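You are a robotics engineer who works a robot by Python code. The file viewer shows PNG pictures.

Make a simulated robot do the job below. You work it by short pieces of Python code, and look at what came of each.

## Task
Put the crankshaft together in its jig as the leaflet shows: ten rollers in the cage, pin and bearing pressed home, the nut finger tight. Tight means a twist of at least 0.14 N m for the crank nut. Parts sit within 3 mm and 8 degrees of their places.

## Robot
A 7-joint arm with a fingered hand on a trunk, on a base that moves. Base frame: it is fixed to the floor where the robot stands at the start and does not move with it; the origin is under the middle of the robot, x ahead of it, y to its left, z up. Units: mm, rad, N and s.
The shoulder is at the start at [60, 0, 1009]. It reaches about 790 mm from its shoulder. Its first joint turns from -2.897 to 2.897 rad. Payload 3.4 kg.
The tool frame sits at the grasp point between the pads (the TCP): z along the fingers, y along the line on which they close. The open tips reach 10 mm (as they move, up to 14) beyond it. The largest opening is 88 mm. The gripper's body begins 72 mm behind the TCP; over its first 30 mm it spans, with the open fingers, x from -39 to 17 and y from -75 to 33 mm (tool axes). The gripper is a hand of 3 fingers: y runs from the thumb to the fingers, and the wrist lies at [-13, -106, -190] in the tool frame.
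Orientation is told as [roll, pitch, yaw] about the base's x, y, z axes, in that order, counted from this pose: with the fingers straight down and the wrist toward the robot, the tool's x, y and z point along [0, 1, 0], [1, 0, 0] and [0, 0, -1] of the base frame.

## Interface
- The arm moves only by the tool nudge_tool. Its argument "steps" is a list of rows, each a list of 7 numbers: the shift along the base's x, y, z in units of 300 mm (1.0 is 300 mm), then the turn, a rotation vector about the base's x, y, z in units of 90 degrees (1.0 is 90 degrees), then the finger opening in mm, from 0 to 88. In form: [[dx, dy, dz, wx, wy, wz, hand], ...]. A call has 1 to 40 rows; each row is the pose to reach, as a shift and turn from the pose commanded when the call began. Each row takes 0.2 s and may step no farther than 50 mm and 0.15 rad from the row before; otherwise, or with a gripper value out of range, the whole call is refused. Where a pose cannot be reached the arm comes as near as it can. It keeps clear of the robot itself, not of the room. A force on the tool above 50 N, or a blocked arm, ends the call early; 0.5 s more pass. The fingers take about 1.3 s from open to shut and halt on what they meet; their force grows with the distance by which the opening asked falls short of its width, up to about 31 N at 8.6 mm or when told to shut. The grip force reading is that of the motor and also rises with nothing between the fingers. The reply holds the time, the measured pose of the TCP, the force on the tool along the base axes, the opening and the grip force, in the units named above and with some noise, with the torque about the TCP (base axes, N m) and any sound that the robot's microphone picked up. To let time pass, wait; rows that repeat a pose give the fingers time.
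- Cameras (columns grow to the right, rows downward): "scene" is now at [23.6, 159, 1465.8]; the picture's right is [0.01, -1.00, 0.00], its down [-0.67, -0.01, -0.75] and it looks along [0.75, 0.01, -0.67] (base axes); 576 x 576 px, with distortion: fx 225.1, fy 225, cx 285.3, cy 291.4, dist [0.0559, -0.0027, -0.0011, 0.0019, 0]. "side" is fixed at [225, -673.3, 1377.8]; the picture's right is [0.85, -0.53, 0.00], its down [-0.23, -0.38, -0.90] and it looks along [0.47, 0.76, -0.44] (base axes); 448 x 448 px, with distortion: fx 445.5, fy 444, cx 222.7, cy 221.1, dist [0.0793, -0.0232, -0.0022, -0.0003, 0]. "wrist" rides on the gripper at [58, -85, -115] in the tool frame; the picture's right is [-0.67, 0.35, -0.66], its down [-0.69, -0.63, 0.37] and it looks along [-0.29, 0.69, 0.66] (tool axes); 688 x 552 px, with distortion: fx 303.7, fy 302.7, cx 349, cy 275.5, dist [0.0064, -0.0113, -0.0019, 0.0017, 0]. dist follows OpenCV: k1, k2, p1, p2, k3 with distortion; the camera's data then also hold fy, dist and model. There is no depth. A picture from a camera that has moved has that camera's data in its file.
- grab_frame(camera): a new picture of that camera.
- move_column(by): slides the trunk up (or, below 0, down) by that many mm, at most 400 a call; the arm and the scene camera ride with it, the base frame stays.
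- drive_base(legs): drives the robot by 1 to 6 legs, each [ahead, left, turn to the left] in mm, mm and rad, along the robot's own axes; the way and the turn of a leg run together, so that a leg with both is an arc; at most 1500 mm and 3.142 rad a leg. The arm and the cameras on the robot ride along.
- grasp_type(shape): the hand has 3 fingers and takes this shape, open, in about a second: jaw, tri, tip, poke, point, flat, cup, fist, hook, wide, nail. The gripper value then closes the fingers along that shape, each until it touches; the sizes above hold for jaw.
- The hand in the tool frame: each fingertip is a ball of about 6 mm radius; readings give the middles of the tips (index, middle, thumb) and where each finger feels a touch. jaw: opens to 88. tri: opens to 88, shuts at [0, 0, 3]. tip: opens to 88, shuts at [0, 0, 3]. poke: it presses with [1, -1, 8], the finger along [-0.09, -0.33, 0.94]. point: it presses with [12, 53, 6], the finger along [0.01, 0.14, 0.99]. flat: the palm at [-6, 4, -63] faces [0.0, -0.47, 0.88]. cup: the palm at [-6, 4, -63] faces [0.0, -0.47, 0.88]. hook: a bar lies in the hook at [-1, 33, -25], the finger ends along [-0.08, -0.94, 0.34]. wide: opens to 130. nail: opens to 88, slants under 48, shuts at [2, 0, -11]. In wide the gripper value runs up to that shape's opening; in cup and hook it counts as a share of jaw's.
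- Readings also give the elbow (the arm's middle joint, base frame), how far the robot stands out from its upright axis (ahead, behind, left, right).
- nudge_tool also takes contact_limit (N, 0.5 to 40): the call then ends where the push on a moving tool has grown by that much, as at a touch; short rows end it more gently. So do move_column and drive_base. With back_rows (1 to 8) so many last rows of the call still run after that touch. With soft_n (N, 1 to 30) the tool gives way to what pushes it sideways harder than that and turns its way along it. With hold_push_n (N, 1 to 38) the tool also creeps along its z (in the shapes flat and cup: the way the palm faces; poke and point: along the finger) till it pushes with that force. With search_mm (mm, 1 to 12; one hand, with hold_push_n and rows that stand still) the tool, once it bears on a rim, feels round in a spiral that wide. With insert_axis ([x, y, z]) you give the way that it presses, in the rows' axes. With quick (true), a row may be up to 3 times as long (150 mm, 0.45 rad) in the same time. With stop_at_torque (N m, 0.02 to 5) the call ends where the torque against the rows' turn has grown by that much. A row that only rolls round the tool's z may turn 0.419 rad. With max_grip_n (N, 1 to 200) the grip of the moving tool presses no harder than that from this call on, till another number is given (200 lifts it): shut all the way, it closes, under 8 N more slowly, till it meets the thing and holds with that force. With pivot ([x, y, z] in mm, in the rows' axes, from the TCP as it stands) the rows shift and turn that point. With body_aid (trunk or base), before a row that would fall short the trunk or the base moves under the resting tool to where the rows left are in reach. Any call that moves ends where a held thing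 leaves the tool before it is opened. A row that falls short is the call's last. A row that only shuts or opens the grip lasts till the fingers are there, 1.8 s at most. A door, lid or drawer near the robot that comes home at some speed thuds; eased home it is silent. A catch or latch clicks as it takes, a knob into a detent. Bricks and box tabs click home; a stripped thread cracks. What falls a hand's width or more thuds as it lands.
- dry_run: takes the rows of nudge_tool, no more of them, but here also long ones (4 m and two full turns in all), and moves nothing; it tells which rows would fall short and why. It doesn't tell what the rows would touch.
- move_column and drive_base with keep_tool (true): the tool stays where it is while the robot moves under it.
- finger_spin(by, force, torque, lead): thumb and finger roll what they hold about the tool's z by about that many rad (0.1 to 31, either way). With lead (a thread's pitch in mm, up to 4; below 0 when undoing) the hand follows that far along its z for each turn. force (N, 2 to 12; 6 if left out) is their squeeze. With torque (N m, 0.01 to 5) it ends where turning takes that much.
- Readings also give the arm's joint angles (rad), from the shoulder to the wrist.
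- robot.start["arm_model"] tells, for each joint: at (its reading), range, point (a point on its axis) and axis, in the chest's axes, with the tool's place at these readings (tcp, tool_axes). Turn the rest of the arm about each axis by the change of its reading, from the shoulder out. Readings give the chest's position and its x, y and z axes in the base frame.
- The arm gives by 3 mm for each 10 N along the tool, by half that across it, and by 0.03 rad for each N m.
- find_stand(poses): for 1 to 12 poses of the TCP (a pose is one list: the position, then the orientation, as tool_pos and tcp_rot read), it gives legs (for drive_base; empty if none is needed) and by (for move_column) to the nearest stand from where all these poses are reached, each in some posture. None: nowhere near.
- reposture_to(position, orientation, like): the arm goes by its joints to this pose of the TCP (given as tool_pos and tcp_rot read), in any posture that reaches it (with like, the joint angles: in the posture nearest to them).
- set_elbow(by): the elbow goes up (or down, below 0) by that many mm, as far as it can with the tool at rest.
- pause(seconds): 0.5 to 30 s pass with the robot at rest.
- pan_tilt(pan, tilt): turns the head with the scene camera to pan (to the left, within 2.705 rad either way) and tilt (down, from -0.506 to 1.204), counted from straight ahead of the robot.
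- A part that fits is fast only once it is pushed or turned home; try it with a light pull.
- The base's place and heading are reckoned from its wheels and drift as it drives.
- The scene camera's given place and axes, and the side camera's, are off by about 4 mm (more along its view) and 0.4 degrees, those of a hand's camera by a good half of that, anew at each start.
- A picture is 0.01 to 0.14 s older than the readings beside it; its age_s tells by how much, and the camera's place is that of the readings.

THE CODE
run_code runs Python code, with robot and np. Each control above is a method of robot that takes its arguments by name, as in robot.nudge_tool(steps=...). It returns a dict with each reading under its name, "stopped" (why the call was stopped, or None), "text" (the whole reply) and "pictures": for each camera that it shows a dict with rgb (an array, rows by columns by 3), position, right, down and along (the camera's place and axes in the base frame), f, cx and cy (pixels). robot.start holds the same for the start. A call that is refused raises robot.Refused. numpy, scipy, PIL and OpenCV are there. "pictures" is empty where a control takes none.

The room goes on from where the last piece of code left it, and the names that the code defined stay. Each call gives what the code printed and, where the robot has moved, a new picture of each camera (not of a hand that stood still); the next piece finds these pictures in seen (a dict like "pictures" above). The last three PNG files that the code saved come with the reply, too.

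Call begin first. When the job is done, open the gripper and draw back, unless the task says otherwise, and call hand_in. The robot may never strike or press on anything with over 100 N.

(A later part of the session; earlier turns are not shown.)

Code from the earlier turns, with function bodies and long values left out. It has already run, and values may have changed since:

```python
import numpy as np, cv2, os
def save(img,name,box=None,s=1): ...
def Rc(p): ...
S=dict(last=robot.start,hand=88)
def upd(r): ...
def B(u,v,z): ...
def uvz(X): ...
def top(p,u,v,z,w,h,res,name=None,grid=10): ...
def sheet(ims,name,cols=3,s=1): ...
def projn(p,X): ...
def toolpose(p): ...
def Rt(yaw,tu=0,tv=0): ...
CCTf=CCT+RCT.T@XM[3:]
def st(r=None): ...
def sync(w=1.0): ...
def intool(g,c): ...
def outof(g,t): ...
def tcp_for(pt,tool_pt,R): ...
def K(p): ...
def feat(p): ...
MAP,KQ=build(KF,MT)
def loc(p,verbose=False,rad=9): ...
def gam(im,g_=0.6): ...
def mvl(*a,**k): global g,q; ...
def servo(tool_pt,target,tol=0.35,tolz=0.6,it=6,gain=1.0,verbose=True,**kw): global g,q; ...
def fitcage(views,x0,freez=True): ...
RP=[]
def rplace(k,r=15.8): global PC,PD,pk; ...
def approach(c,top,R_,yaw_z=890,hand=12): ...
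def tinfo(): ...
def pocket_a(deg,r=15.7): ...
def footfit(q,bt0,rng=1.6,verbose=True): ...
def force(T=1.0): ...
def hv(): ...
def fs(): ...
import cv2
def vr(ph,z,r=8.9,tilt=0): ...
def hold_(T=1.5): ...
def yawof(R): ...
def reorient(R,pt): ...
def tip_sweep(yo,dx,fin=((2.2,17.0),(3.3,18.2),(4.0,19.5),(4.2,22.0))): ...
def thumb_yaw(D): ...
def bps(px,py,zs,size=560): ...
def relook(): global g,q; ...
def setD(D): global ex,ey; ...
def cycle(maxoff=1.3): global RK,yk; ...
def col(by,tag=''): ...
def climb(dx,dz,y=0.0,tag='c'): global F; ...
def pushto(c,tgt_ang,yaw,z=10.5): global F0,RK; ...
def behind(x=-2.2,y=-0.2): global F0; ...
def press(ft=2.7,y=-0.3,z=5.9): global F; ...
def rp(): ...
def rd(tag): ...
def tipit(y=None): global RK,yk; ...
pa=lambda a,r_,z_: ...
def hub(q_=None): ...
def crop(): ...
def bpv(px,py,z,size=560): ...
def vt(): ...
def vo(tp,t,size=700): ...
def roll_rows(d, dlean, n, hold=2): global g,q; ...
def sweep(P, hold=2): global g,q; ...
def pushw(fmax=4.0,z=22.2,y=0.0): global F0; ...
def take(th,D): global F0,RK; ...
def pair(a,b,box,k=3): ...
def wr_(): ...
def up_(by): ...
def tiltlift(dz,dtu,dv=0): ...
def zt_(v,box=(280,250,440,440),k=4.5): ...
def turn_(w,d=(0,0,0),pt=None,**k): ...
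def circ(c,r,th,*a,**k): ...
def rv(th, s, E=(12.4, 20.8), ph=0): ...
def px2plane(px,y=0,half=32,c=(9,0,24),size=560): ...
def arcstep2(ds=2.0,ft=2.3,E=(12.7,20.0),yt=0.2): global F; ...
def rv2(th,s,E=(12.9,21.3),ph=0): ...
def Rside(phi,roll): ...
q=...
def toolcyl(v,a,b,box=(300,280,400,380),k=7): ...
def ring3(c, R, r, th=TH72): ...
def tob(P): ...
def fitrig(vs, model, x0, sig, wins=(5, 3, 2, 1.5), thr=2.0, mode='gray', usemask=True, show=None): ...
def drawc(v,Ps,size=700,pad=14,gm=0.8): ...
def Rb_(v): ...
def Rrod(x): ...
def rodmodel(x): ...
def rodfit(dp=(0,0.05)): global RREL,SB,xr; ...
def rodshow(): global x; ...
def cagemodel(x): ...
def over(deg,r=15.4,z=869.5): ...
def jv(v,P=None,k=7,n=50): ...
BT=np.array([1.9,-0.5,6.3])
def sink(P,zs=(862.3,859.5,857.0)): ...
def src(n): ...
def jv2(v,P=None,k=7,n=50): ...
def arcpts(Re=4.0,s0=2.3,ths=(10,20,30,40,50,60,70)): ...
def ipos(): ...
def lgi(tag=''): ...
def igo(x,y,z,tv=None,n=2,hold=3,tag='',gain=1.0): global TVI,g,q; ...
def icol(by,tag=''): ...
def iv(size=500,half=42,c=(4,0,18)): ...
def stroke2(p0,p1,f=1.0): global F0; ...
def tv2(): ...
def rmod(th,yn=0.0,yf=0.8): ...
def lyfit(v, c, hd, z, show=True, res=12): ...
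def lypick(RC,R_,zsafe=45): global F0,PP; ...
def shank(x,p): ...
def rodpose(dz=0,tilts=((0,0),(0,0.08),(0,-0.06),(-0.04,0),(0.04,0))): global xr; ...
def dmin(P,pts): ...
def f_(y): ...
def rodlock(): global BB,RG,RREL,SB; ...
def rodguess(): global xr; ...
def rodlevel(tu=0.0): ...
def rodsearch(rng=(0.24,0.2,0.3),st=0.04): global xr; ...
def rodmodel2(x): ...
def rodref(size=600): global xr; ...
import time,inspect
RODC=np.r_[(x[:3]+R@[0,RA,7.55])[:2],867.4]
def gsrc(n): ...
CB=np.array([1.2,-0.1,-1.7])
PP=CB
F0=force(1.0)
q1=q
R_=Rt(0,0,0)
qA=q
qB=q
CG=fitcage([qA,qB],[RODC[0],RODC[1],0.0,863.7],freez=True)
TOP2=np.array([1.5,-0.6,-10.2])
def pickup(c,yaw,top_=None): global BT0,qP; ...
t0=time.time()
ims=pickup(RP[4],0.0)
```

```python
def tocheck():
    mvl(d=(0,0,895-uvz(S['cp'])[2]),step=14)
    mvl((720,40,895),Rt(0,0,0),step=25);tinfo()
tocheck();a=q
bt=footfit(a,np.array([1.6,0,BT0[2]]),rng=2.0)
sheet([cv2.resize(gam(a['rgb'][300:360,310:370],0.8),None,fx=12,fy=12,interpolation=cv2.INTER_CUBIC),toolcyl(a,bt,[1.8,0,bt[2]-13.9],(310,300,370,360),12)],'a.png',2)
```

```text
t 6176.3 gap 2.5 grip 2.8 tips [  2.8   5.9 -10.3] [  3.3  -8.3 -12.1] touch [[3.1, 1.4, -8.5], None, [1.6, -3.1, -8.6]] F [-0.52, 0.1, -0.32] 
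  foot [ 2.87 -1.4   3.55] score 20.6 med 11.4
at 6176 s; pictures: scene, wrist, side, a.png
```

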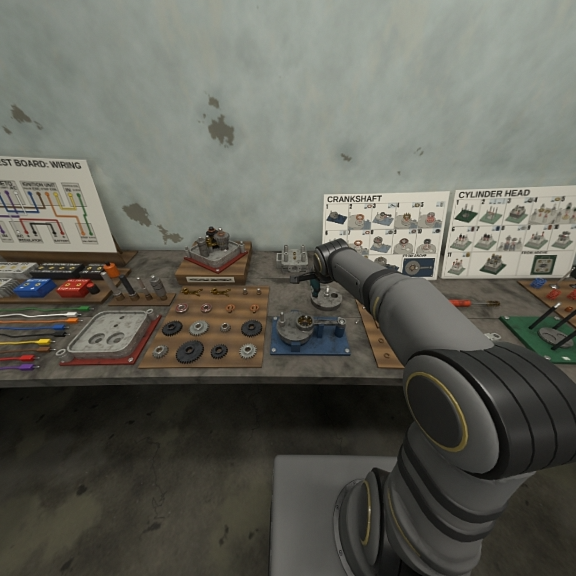

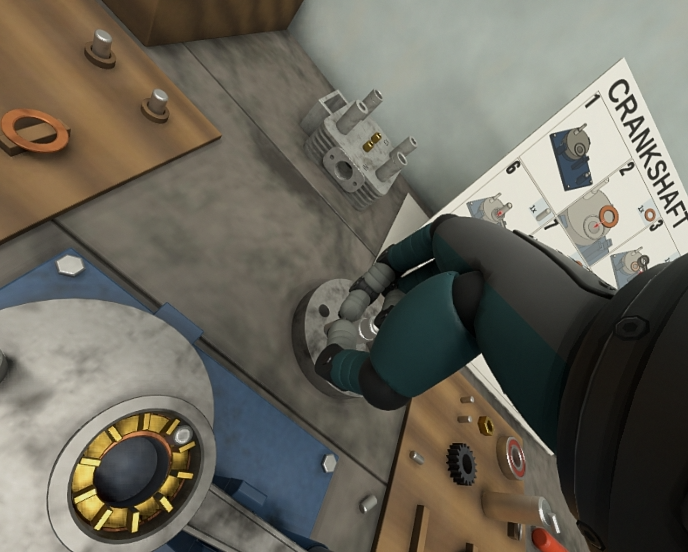

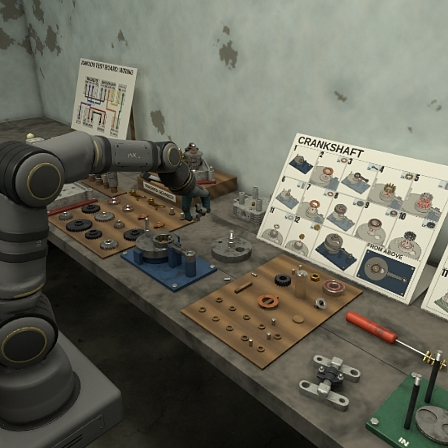

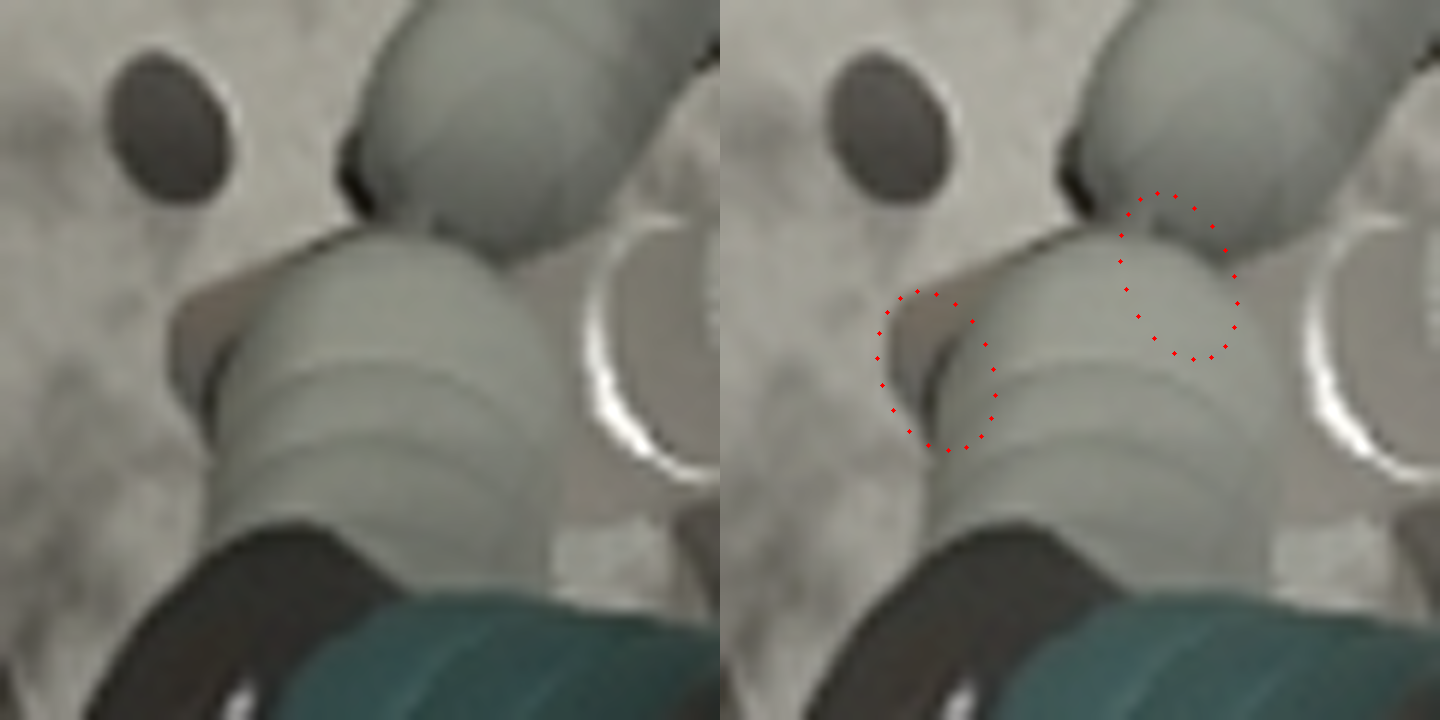

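```python
def onray(bt,z):
    bt=np.array(bt,float);return bt+(bt-CCTf)*(z-bt[2])/(bt[2]-CCTf[2])
def trunk(by):
    r=upd(robot.move_column(by=float(by)));S['cp']=S['cp']+[0,0,by];return relook()
def perr():
    c=outof(q,BT);e=PK-c[:2];return e,float(e@PD),float(e@PN),c[2]
def hover(deg,yaw,r=15.7,z=865.3,it=7):
    global PK,PD,PN,F0,PP
    PK=pocket_a(deg,r);PD=PK-CG[:2];PD/=np.linalg.norm(PD);PN=np.array([-PD[1],PD[0]]);PP=BT
    R_=Rt(np.radians(yaw),0,-0.02)
    mvl(tcp_for((PK[0],PK[1],884),BT,R_),R_,step=20,astep=0.08)
    mvl(d=np.r_[PK,873]-outof(q,BT),step=6);mvl(d=np.r_[PK,871]-outof(q,BT),w=0);F0=force(0.6)
    for i in range(it):
        trunk(-1.5);e,er,et,zz=perr();print(' settle er %.2f et %.2f z %.2f'%(er,et,zz))
        if abs(et)<0.45 and abs(er)<0.5: break
        mvl(d=np.r_[e*0.85,870.5-zz],w=0)
    return settle(z,it)
def settle(z=865.3,it=7):
    for i in range(it):
        e,er,et,zz=perr();trunk(min(z-zz,-1.2));e,er,et,zz=perr();print(' low er %.2f et %.2f z %.2f'%(er,et,zz),'gap',S['last']['finger_gap'])
        if abs(et)<0.28 and abs(er)<0.45 and zz<z+0.6: return True
        if abs(et)>=0.28 or abs(er)>=0.45: mvl(d=np.r_[e*0.8,z+1.6-zz],w=0)
    return False
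BT=onray(bt,4.6);print(BT);t0=time.time()
ok=hover(-53,-19);print(ok,time.time()-t0,force(0.6)-F0);tinfo()
b2=footfit(q,BT,rng=1.0)
save(jv(q,PK,k=10,n=40),'a.png')
```

```text
[ 2.38 -0.65  4.6 ]
 settle er 0.69 et 0.15 z 870.21
 settle er -0.40 et -0.22 z 868.85
 low er -0.38 et 0.42 z 865.78 gap 2.8
 low er -0.90 et -0.70 z 865.40 gap 2.8
 low er -0.09 et -0.08 z 865.01 gap 2.8
True 59.91477108001709 [-0.41  0.37 -0.23]
  t 6186.2 gap 2.8 grip 3.7 tips [  2.8   5.9 -10.3] [  2.   -8.3 -11.7] touch [[1.7, 1.8, -8.8], None, [0.3, -4.1, -9.7]] F [-0.4, -0.01, -0.22] 
  foot [ 1.58 -0.98  4.6 ] score 27.8 med 17.8
at 6186 s; pictures: scene, wrist, side, a.png
```

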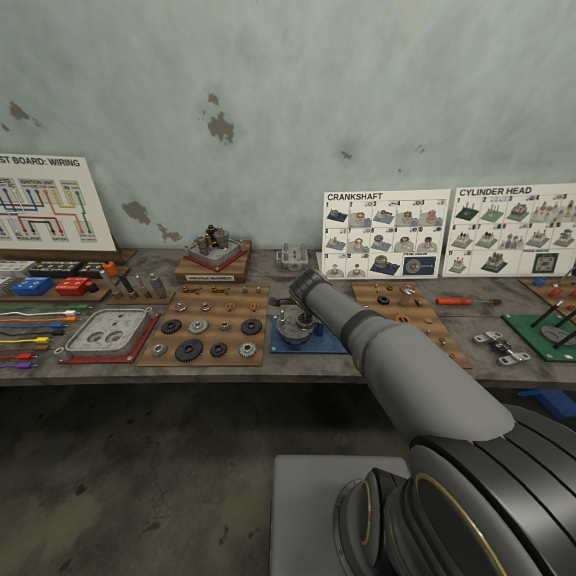

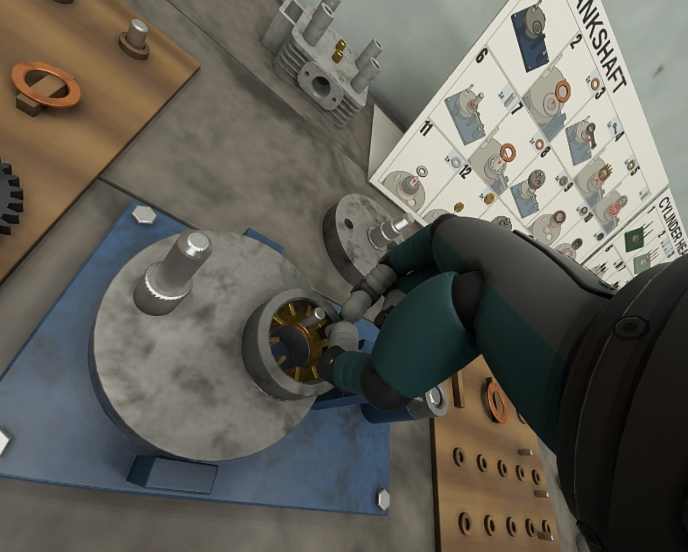

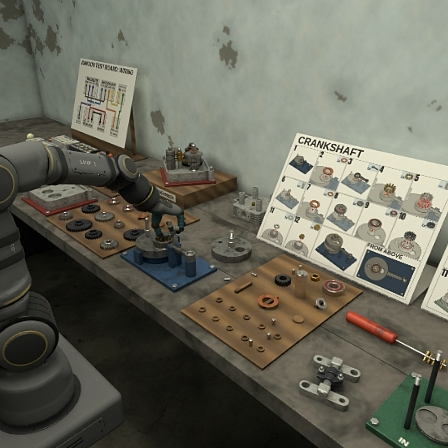

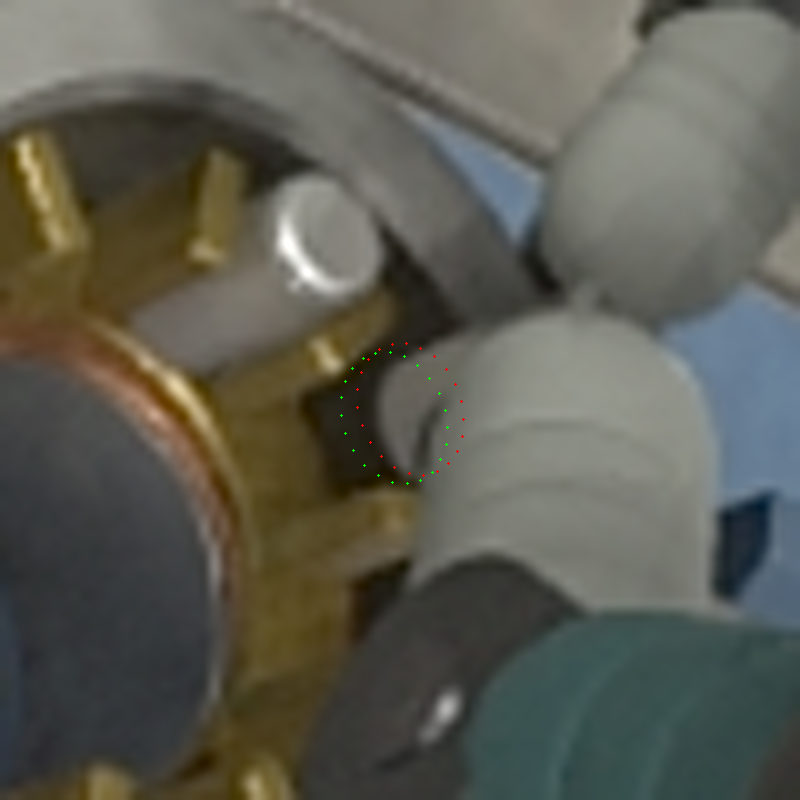

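```python
def refoot(rng=0.8):
    global BT,PP
    b=footfit(q,BT,rng=rng,verbose=False);d=b-BT;BT=b;PP=BT;return d
def settle(z=865.1,it=7,first=True):
    for i in range(it):
        e,er,et,zz=perr()
        if first:
            trunk(min(z-zz,-1.2));d=refoot();e,er,et,zz=perr();print(' low er %.2f et %.2f z %.2f'%(er,et,zz),'gap',S['last']['finger_gap'],'dfoot',d[:2])
        first=True
        if abs(et)<0.3 and abs(er)<0.5 and zz<z+0.7: return True
        if abs(et)>=0.3 or abs(er)>=0.5: mvl(d=np.r_[e*0.7,z+1.6-zz],w=0)
    return False
t0=time.time();g_=sync(0.0);t1=time.time();q=loc(g_);t2=time.time();BT=b2;refoot();t3=time.time();print(t1-t0,t2-t1,t3-t2,BT,perr())
ok=settle(first=False);print(ok,time.time()-t3,BT)
save(jv(q,PK,k=10,n=40),'a.png')
```

```text
0.8679935932159424 5.904021978378296 0.18462133407592773 [ 1.58 -0.98  4.6 ] (array([0.51, 0.66]), -0.22094070012221712, 0.8050182489983143, np.float64(864.9070975094869))
 low er -0.06 et 0.12 z 864.90 gap 2.5 dfoot [0.47 0.07]
True 10.735183715820312 [ 2.05 -0.92  4.6 ]
at 6188 s; pictures: scene, wrist, side, a.png
```

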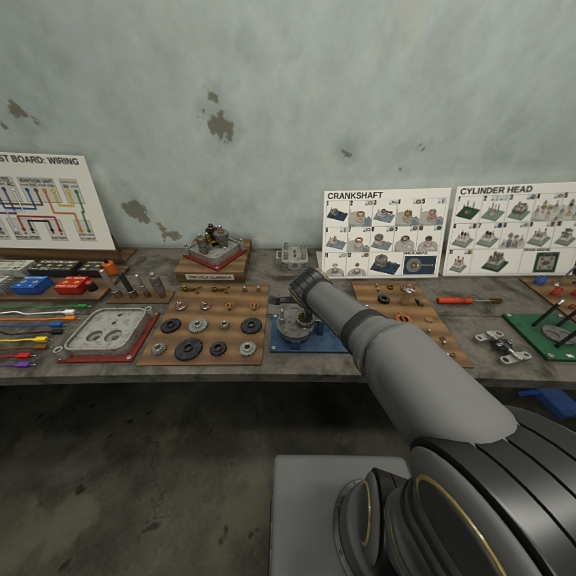

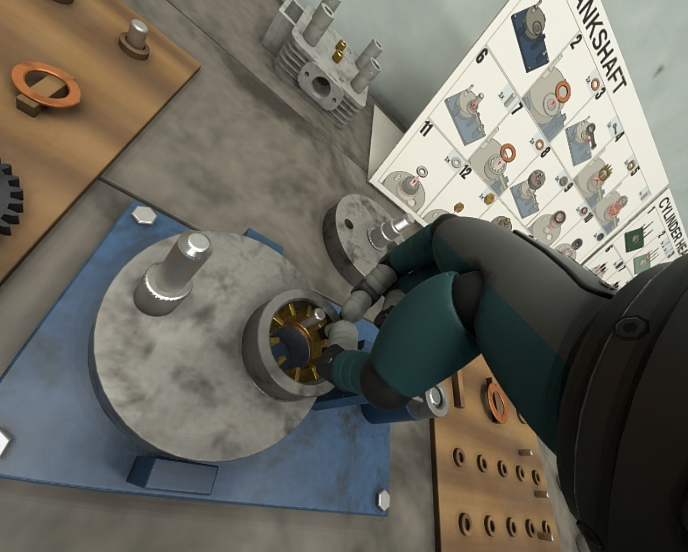

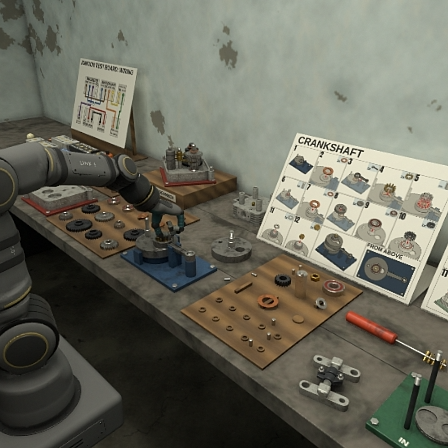

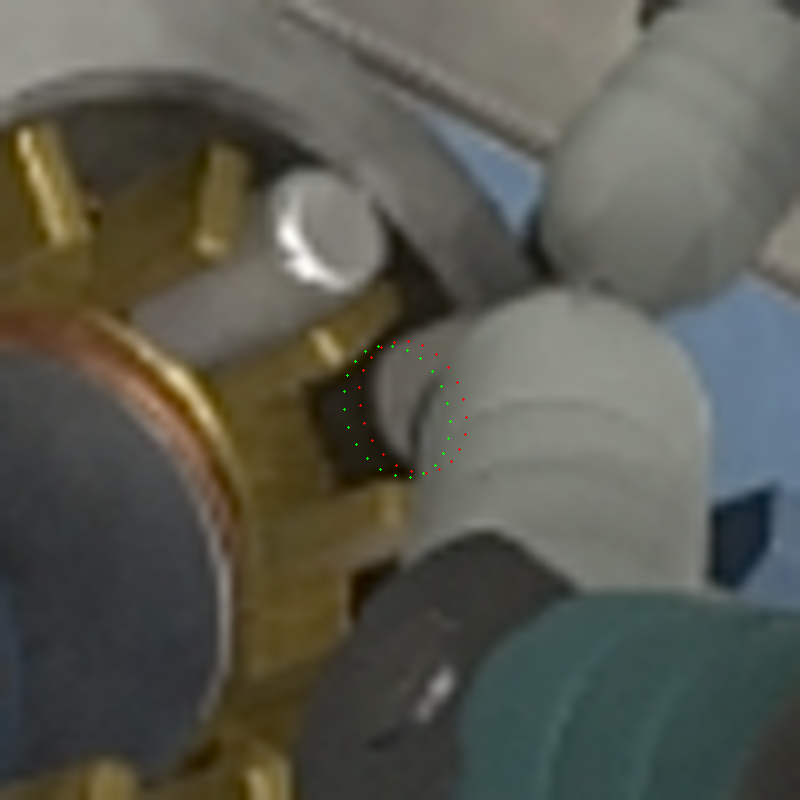

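```python
from scipy.spatial import cKDTree
s_=inspect.getsource(loc)
a_=s_.index("    Sm=M['d']");b_=s_.index("    for a in np.argsort(-s):")
new="""    pr=cKDTree(n*303).sparse_distance_matrix(cKDTree(p['kn']*303),rad,output_type='ndarray');ii=pr['i'];jj=pr['j']
    sv=np.einsum('ij,ij->i',M['d'][idx[ii]],p['kd'][jj]);kk=sv>=0.93;ii=ii[kk];jj=jj[kk];sv=sv[kk];o=np.argsort(sv);s=np.zeros(len(idx));j=np.zeros(len(idx),int);s[ii[o]]=sv[o];j[ii[o]]=jj[o];best={}
"""
loc_old=loc;exec(s_[:a_]+new+s_[b_:])
t0=time.time();g_=sync(0.0);t1=time.time();feat(g_);t2=time.time();qa=loc(g_);t3=time.time();qb=loc_old(g_);t4=time.time();print(t1-t0,t2-t1,t3-t2,t4-t3,qa['position']-qb['position'],len(MAP['X']),len(g_['kn']))
def stepdown(z):
    zz=outof(q,BT)[2];r=upd(robot.move_column(by=float(z-zz)));S['cp']=S['cp']+[0,0,z-zz];F=force(0.5)-F0;relook();b=footfit(q,BT,rng=1.0,verbose=False);e,er,et,zz=perr();L=S['last']
    print(' down z %.2f er %.2f et %.2f'%(zz,er,et),'dfoot',(b-BT)[:2].round(2),'F',F.round(1),'gap',L['finger_gap'],L.get('touch'));return F,b
q=qa;refoot();print(perr())
if abs(perr()[2])<0.35:
    F,b=stepdown(862.8)
save(jv(q,PK,k=10,n=40),'a.png')
```

```text
0.8685784339904785 0.3394143581390381 0.33294200897216797 5.582536458969116 [0. 0. 0.] 20056 1523
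(array([0.07, 0.12]), -0.05260930474837933, 0.12337400799276294, np.float64(864.8868824471446))
 down z 862.35 er 0.36 et 0.10 dfoot [ 1.2 -0.6] F [-0.2  0.2  0.1] gap 0.8 None
at 6189 s; pictures: scene, wrist, side, a.png
```

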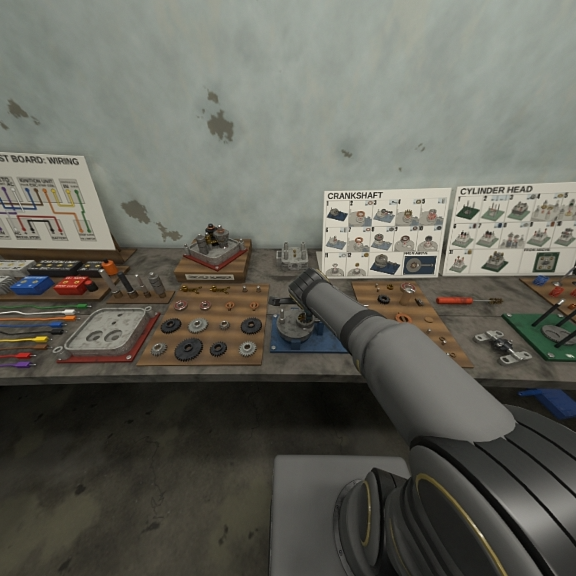

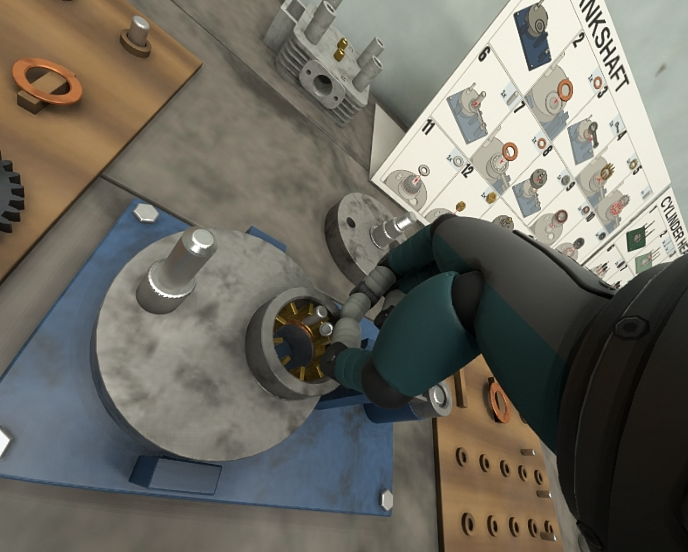

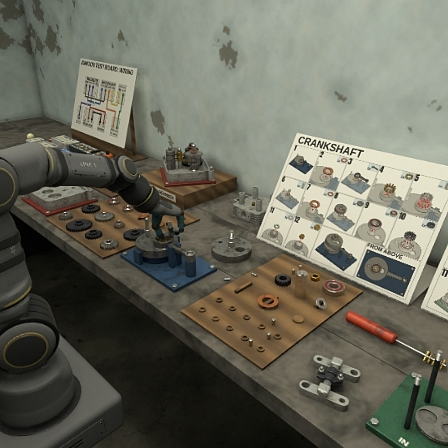

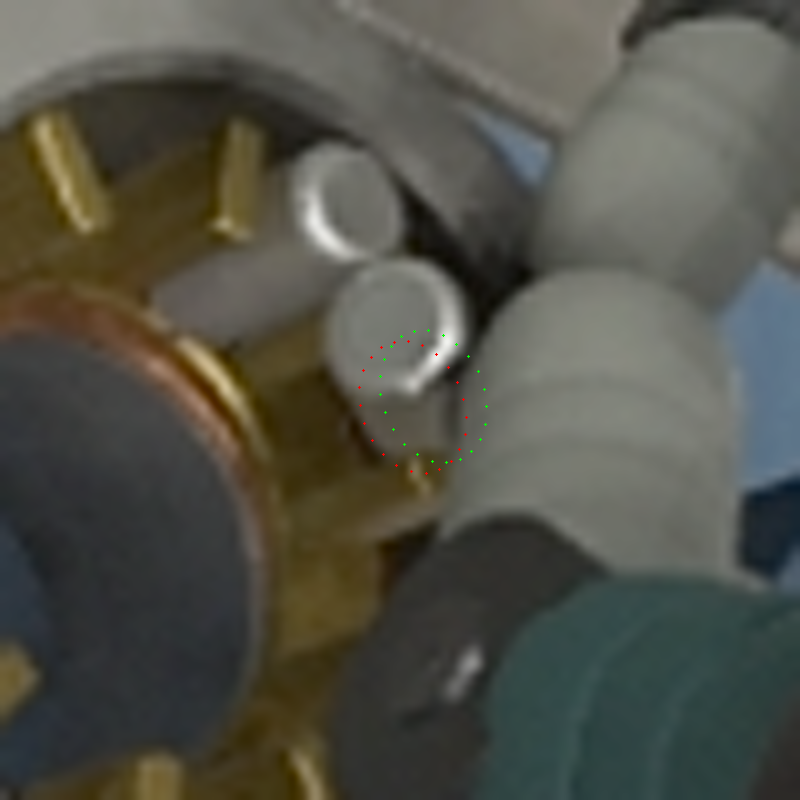

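```python
qS=q;relook();qS2=q
a=projn(qS,B(*outof(qS,BT)));x0,y0=int(a[0])-40,int(a[1])-40
def px(zx,zy,k=10): return np.array([x0+zx/k-0.5,y0+zy/k-0.5])
def ray(v,p):
    n=cv2.undistortPoints(np.array([[p]],float),K(v),np.array(v['dist'],float))[0,0];d=uvz(Rc(v).T@np.r_[n,1]);return uvz(v['position']),d/np.linalg.norm(d)
C,d=ray(qS,px(397,325))
for z in (868,870,872,874):
    P=C+d*(z-C[2])/d[2];e=P[:2]-CG[:2];print('top',P,np.hypot(*e),np.degrees(np.arctan2(e[1],e[0])))
C,d=ray(qS,px(410,395))
for z in (858,860,862,864,866):
    P=C+d*(z-C[2])/d[2];e=P[:2]-CG[:2];print('foot',P,np.hypot(*e),np.degrees(np.arctan2(e[1],e[0])))
print('pinch',outof(qS,(2,0,-10)),S['last']['fingertips'])
sheet([cv2.resize(gam(v['rgb'][y0+15:y0+60,x0+20:x0+65],0.6),None,fx=18,fy=18,interpolation=cv2.INTER_CUBIC) for v in (qS,qS2)],'a.png',2)
```

```text
top [645.39  62.73 868.  ] 11.801238594634755 -34.55337116073474
top [644.23  64.08 870.  ] 10.091237860282227 -31.98341741140427
top [643.07  65.42 872.  ] 8.409770806753142 -28.37588624387455
top [641.91  66.77 874.  ] 6.778106134863119 -23.00066396190662
foot [647.67  54.46 858.  ] 19.17596535419784 -51.251300879815986
foot [646.57  55.84 860.  ] 17.414839717169922 -51.25399350756214
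foot [645.47  57.21 862.  ] 15.65371412725781 -51.257292005028084
foot [644.37  58.58 864.  ] 13.892588602379812 -51.26142678554552
foot [643.26  59.96 866.  ] 12.131463170858776 -51.26676205890287
pinch [645.31  56.87 876.97] [[3.2, 3.7, -10.8], [-6.4, -2.4, -45.3], [1.9, -8.0, -13.2]]
at 6189 s; pictures: a.png
```

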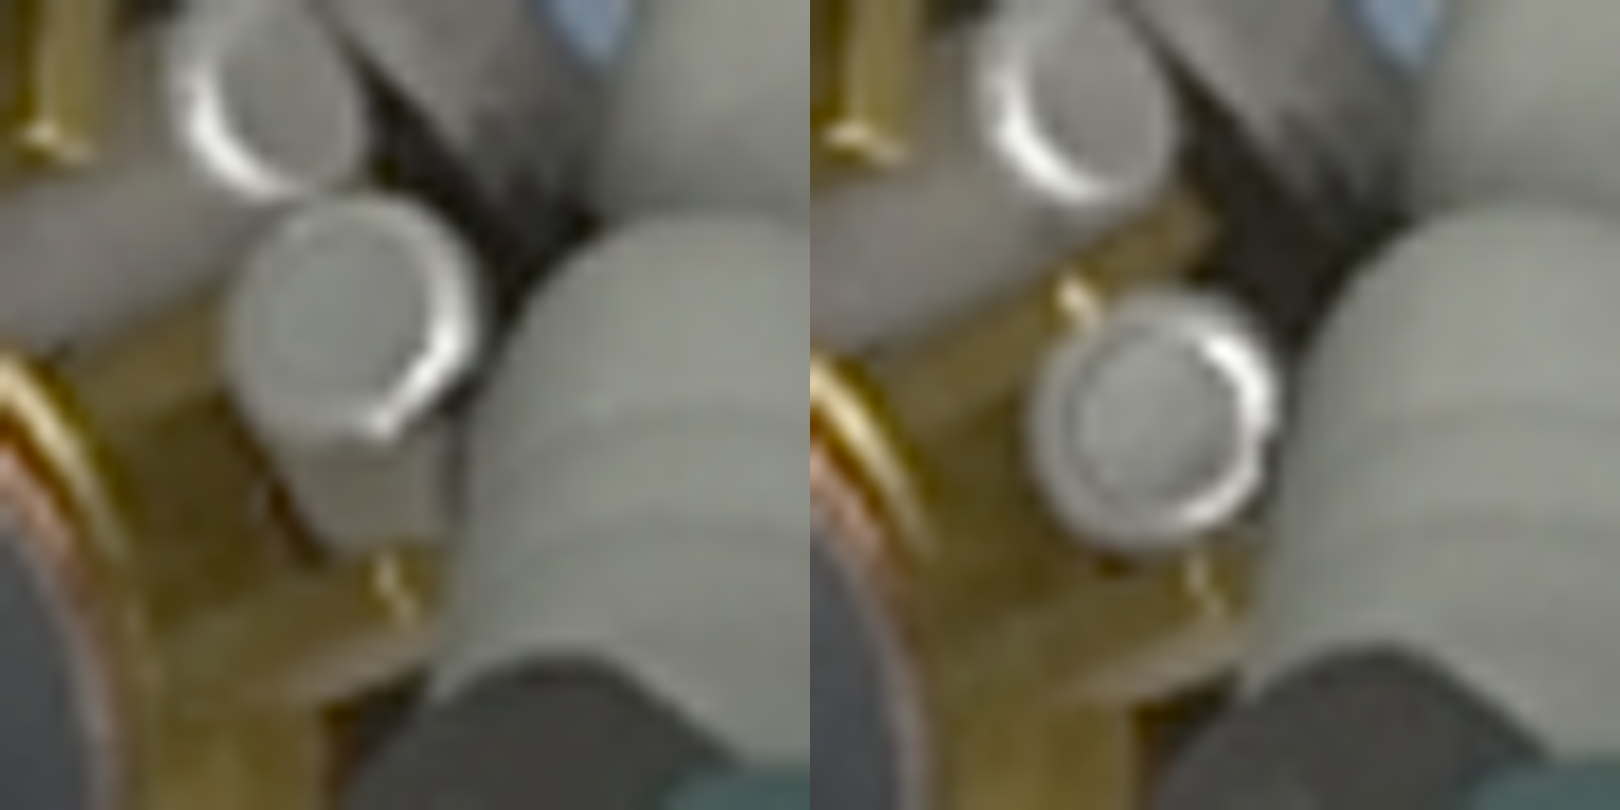

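```python
vs=[]
for i in range(3):
    upd(robot.pause(seconds=1.0));relook();vs.append(q)
tinfo()
sheet([cv2.resize(gam(v['rgb'][y0+10:y0+70,x0+10:x0+70],0.6),None,fx=10,fy=10,interpolation=cv2.INTER_CUBIC) for v in vs],'a.png',3)
```

```text
t 6192.0 gap 0.0 grip 2.6 tips [  3.4   3.6 -10.9] [  2.   -6.2 -11.9] touch None F [-0.23, -0.07, -0.03]
at 6192 s; pictures: scene, wrist, side, a.png
```

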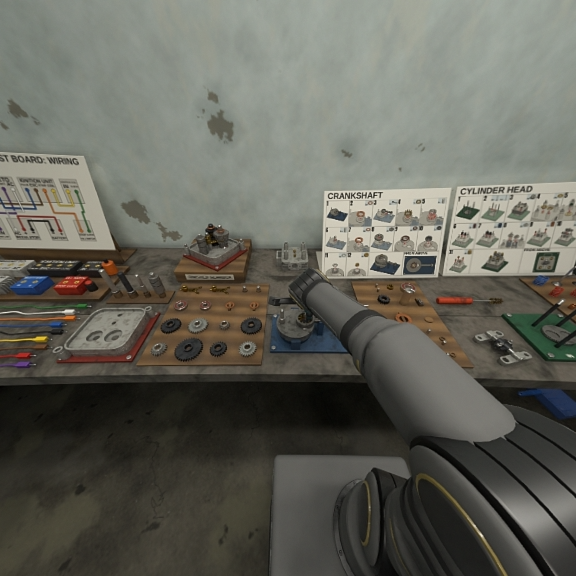

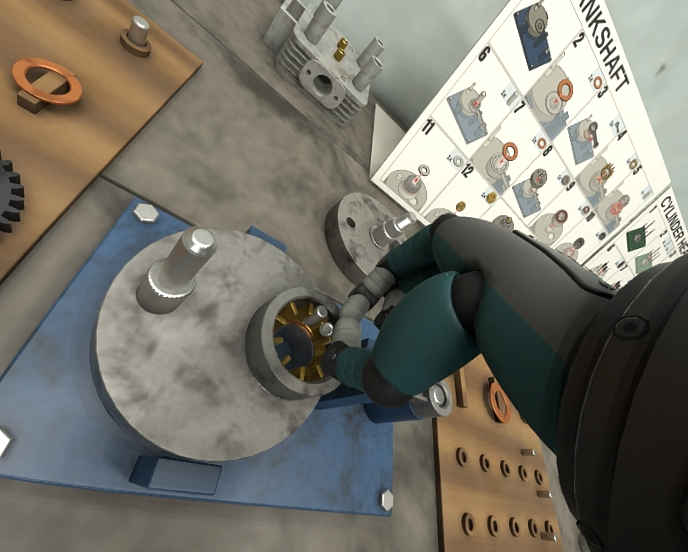

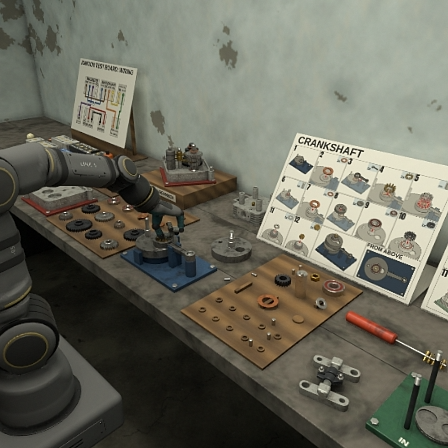

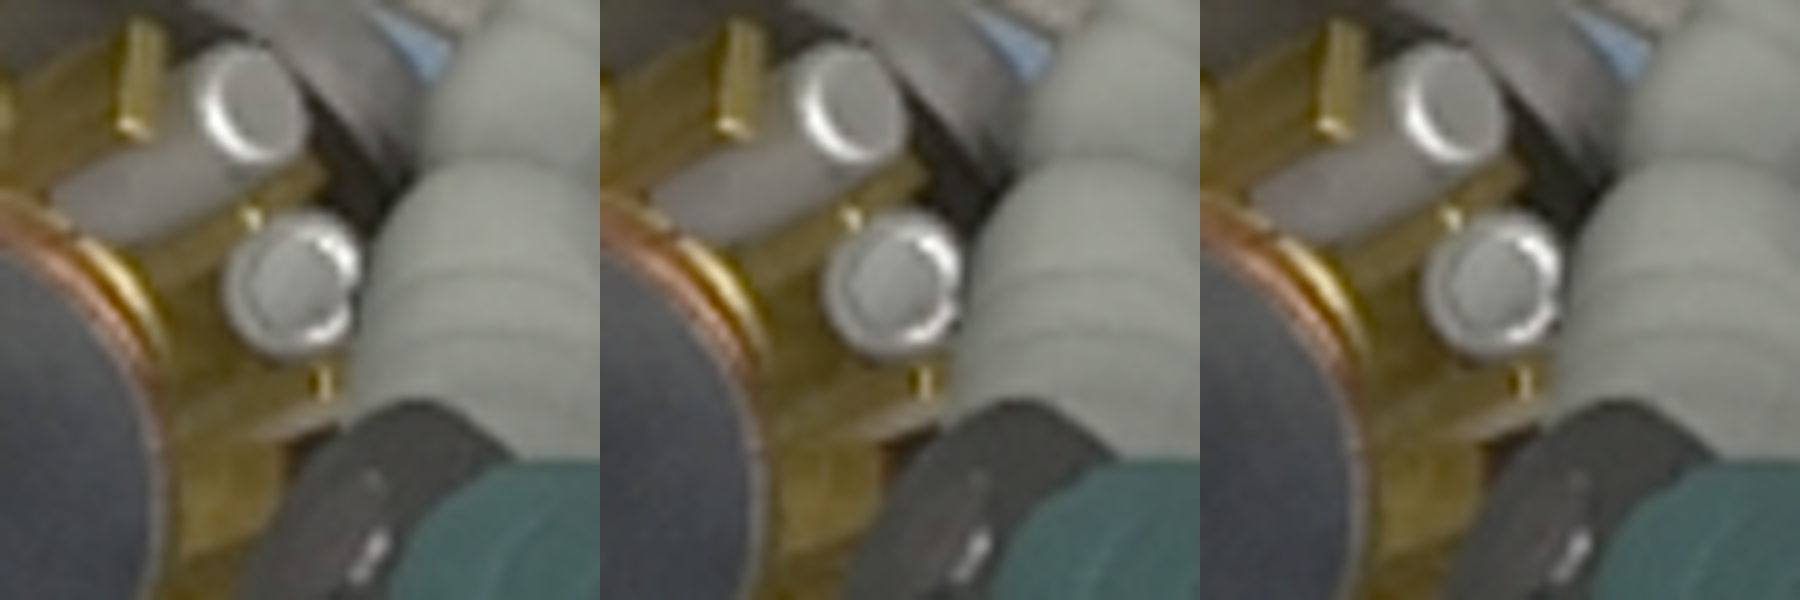

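```python
qS=q;trunk(12);mvl(d=(0,0,15),step=5);q1=q
mvl((705,5,915),Rt(0,0,0),step=20);qA=q
mvl((670,70,895),Rt(np.radians(60),0,0),step=20,astep=0.1);qB=q
def zp(v,P,n=25,k=16,g_=0.7):
    a=projn(v,B(*P));x0,y0=int(a[0])-n,int(a[1])-n
    return cv2.resize(gam(v['rgb'][y0:y0+2*n,x0:x0+2*n],g_),None,fx=k,fy=k,interpolation=cv2.INTER_CUBIC),(x0,y0,k)
Pm=np.r_[CG[:2]+12*PD,866]
Z=[zp(v,Pm,25,12) for v in (q1,qA,qB)];print([z[1] for z in Z],[uvz(v['position']) for v in (q1,qA,qB)])
sheet([z[0] for z in Z],'a.png',3)
```

```text
[(286, 312, 12), (96, 362, 12), (238, 323, 12)] [array([579.53, 139.21, 995.72]), array([ 618.92,   64.69, 1021.97]), array([ 576.3 ,   22.01, 1003.57])]
at 6198 s; pictures: scene, wrist, side, a.png
```

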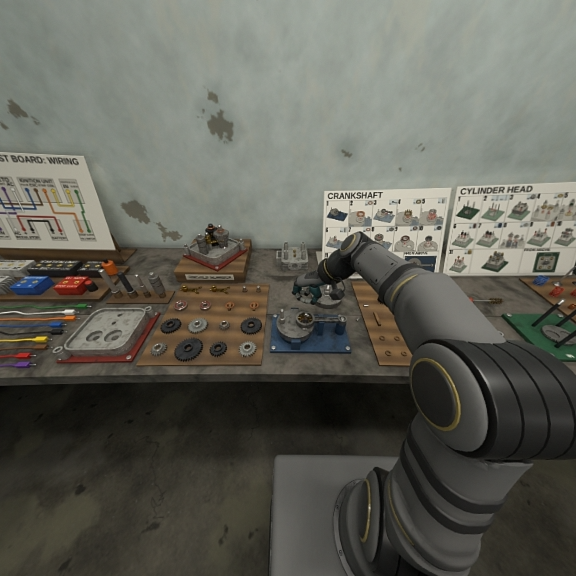

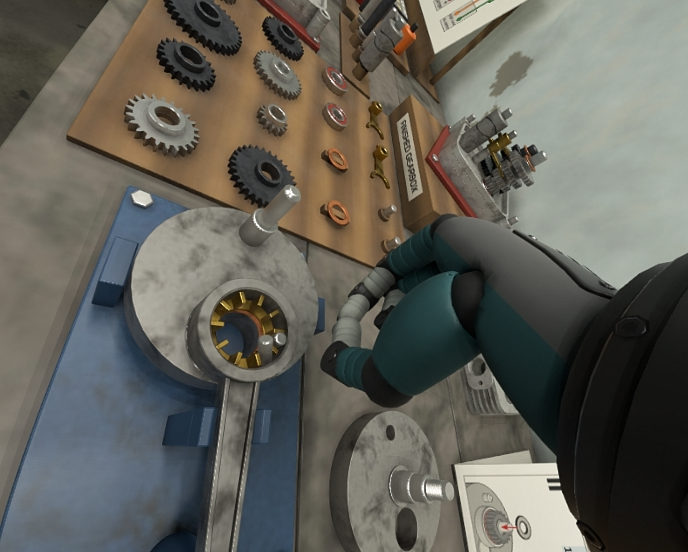

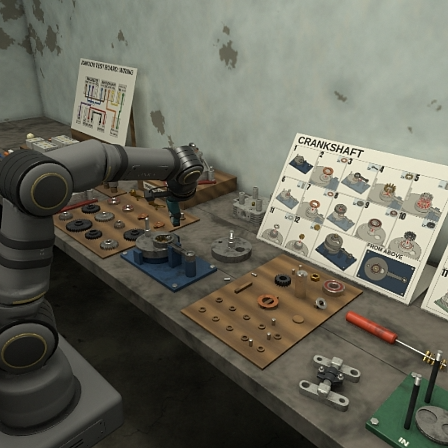

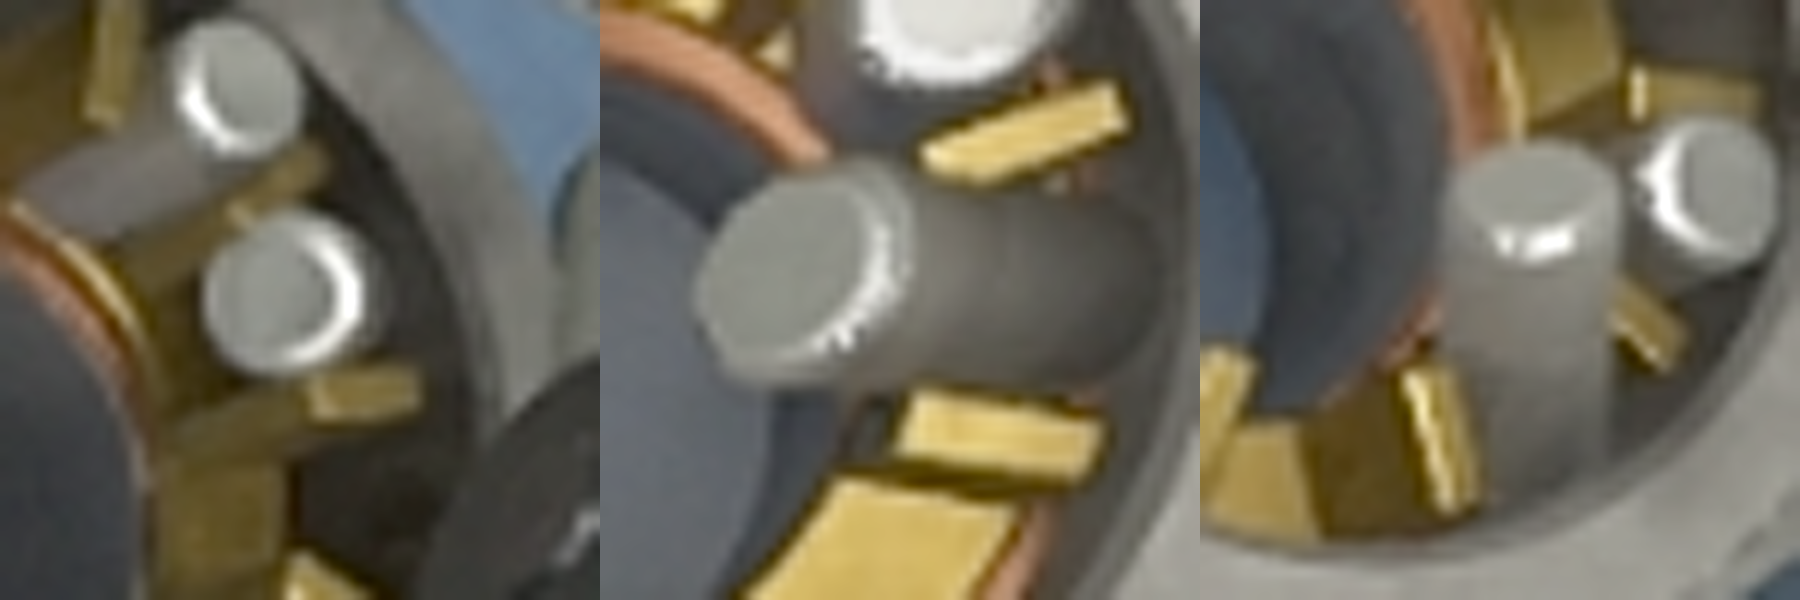

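```python
def tri(obs):
    A=np.zeros((3,3));b=np.zeros(3)
    for v,(x0,y0,k),(zx,zy) in obs:
        C,d=ray(v,np.array([x0+zx/k-0.5,y0+zy/k-0.5]));M=np.eye(3)-np.outer(d,d);A+=M;b+=M@C
    return np.linalg.solve(A,b)
TP=tri([(q1,Z[0][1],(266,292)),(qA,Z[1][1],(187,262)),(qB,Z[2][1],(335,188))]);e=TP[:2]-CG[:2];print(TP,np.hypot(*e),np.degrees(np.arctan2(e[1],e[0])))
def drawroll(v,zi,a,b):
    im=zi[0].copy();x0,y0,k=zi[1];d=(b-a)/np.linalg.norm(b-a);e1=np.cross(d,[0.3,0.1,1]);e1/=np.linalg.norm(e1);e2=np.cross(d,e1)
    for c in (a+0.7*d,b-0.7*d):
        for t in np.linspace(0,2*np.pi,24):
            p=projn(v,B(*(c+3.45*(np.cos(t)*e1+np.sin(t)*e2))));cv2.circle(im,(int((p[0]-x0+.5)*k),int((p[1]-y0+.5)*k)),2,(255,0,0),-1)
    return im
out=[]
for th in (42,50):
    FT=TP+14*np.r_[PD*np.sin(np.radians(th)),-np.cos(np.radians(th))];print(th,FT,np.hypot(*(FT[:2]-CG[:2])),np.hypot(*(FT[:2]-RODC[:2])))
    out+=[drawroll(v,z,TP,FT) for v,z in zip((q1,qA,qB),Z)]
sheet(out,'a.png',3)
print(fitcage([qA,qB],CG.copy(),freez=True))
```

```text
[641.54  63.86 869.22] 8.084002239635934 -43.41795336933282
42 [647.15  56.36 858.81] 17.388416779543324 17.510311653806557
50 [647.97  55.27 860.22] 18.74126469687019 18.858788897244438
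[635.53  69.66   0.06 863.81]
at 6198 s; pictures: a.png
```

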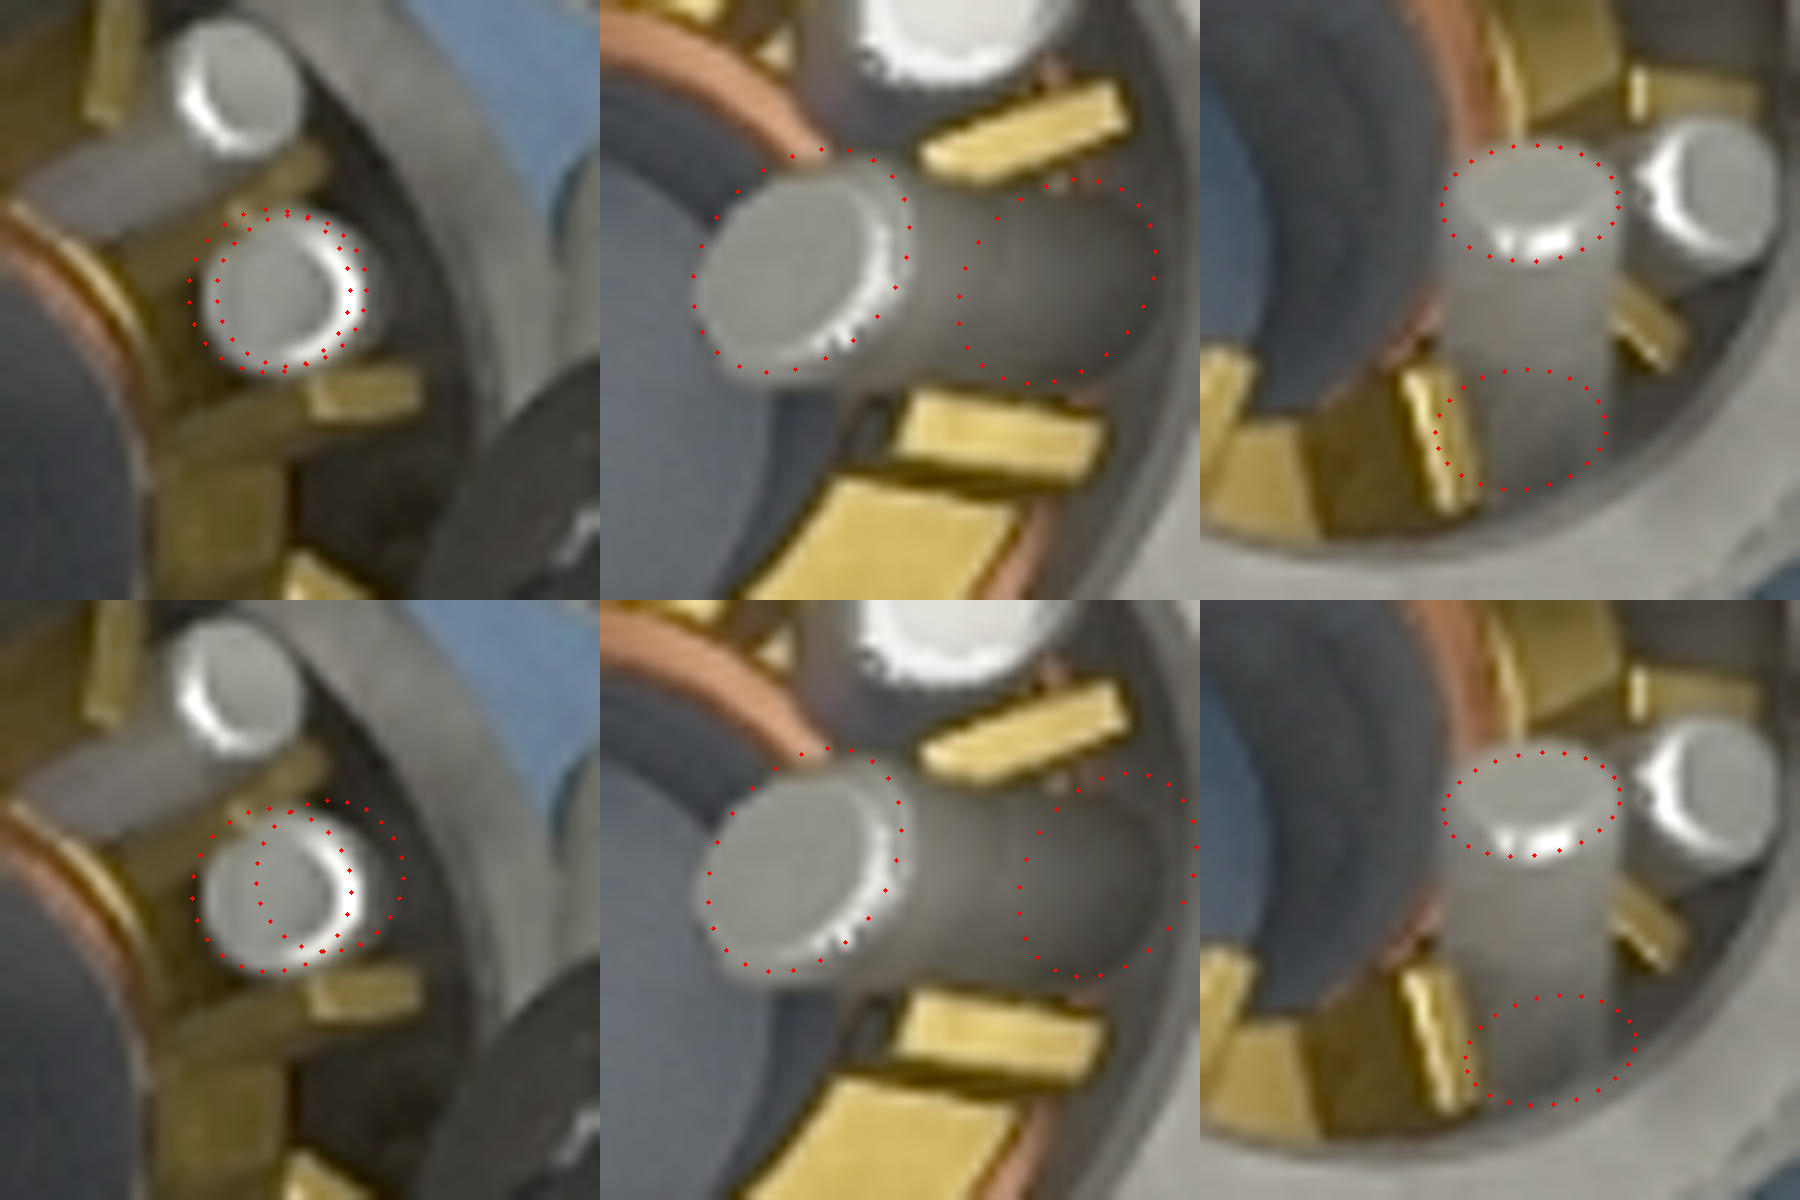

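```python
CG=fitcage([qA,qB],CG.copy(),freez=True);FT=TP+14*np.r_[PD*np.sin(np.radians(42)),-np.cos(np.radians(42))]
DD=(FT-TP)[:2];DD/=np.linalg.norm(DD)
mvl((650,60,915),Rt(np.radians(100),0,0),step=20,astep=0.1)
r=upd(robot.grasp_type(shape='poke'));S['hand']=88;sync();relook();st();print(S['last']['joint angles'],q['nin'],q['sig'])
def ballview(v,c,r=6,n=40,k=10):
    t0,tR=toolpose(v);P=t0+tR@np.array(c,float);a=projn(v,P);x0,y0=int(a[0])-n,int(a[1])-n
    im=cv2.resize(gam(v['rgb'][y0:y0+2*n,x0:x0+2*n],0.7),None,fx=k,fy=k,interpolation=cv2.INTER_CUBIC);d=P-v['position'];d/=np.linalg.norm(d);e1=np.cross(d,[0,0,1]);e1/=np.linalg.norm(e1);e2=np.cross(d,e1)
    for t in np.linspace(0,2*np.pi,30):
        p=projn(v,P+r*(np.cos(t)*e1+np.sin(t)*e2));cv2.circle(im,(int((p[0]-x0+.5)*k),int((p[1]-y0+.5)*k)),2,(255,0,0),-1)
    return im
save(ballview(q,S['last']['fingertips'][0]),'a.png')
```

```text
t 6201.8 gap 0.0 grip 0.1 tips [[1.6, 4.9, 3.8], [-7.7, -3.2, -34.0], [9.8, 1.4, -30.3]] touch None F [-1.0, 0.3, 0.1] T [-0.03, -0.01, 0.01] stop None
[0.344, 0.34, 0.431, 1.395, 0.499, 1.515, -1.719] 125 0.08734479548904914
at 6202 s; pictures: scene, wrist, side, a.png
```

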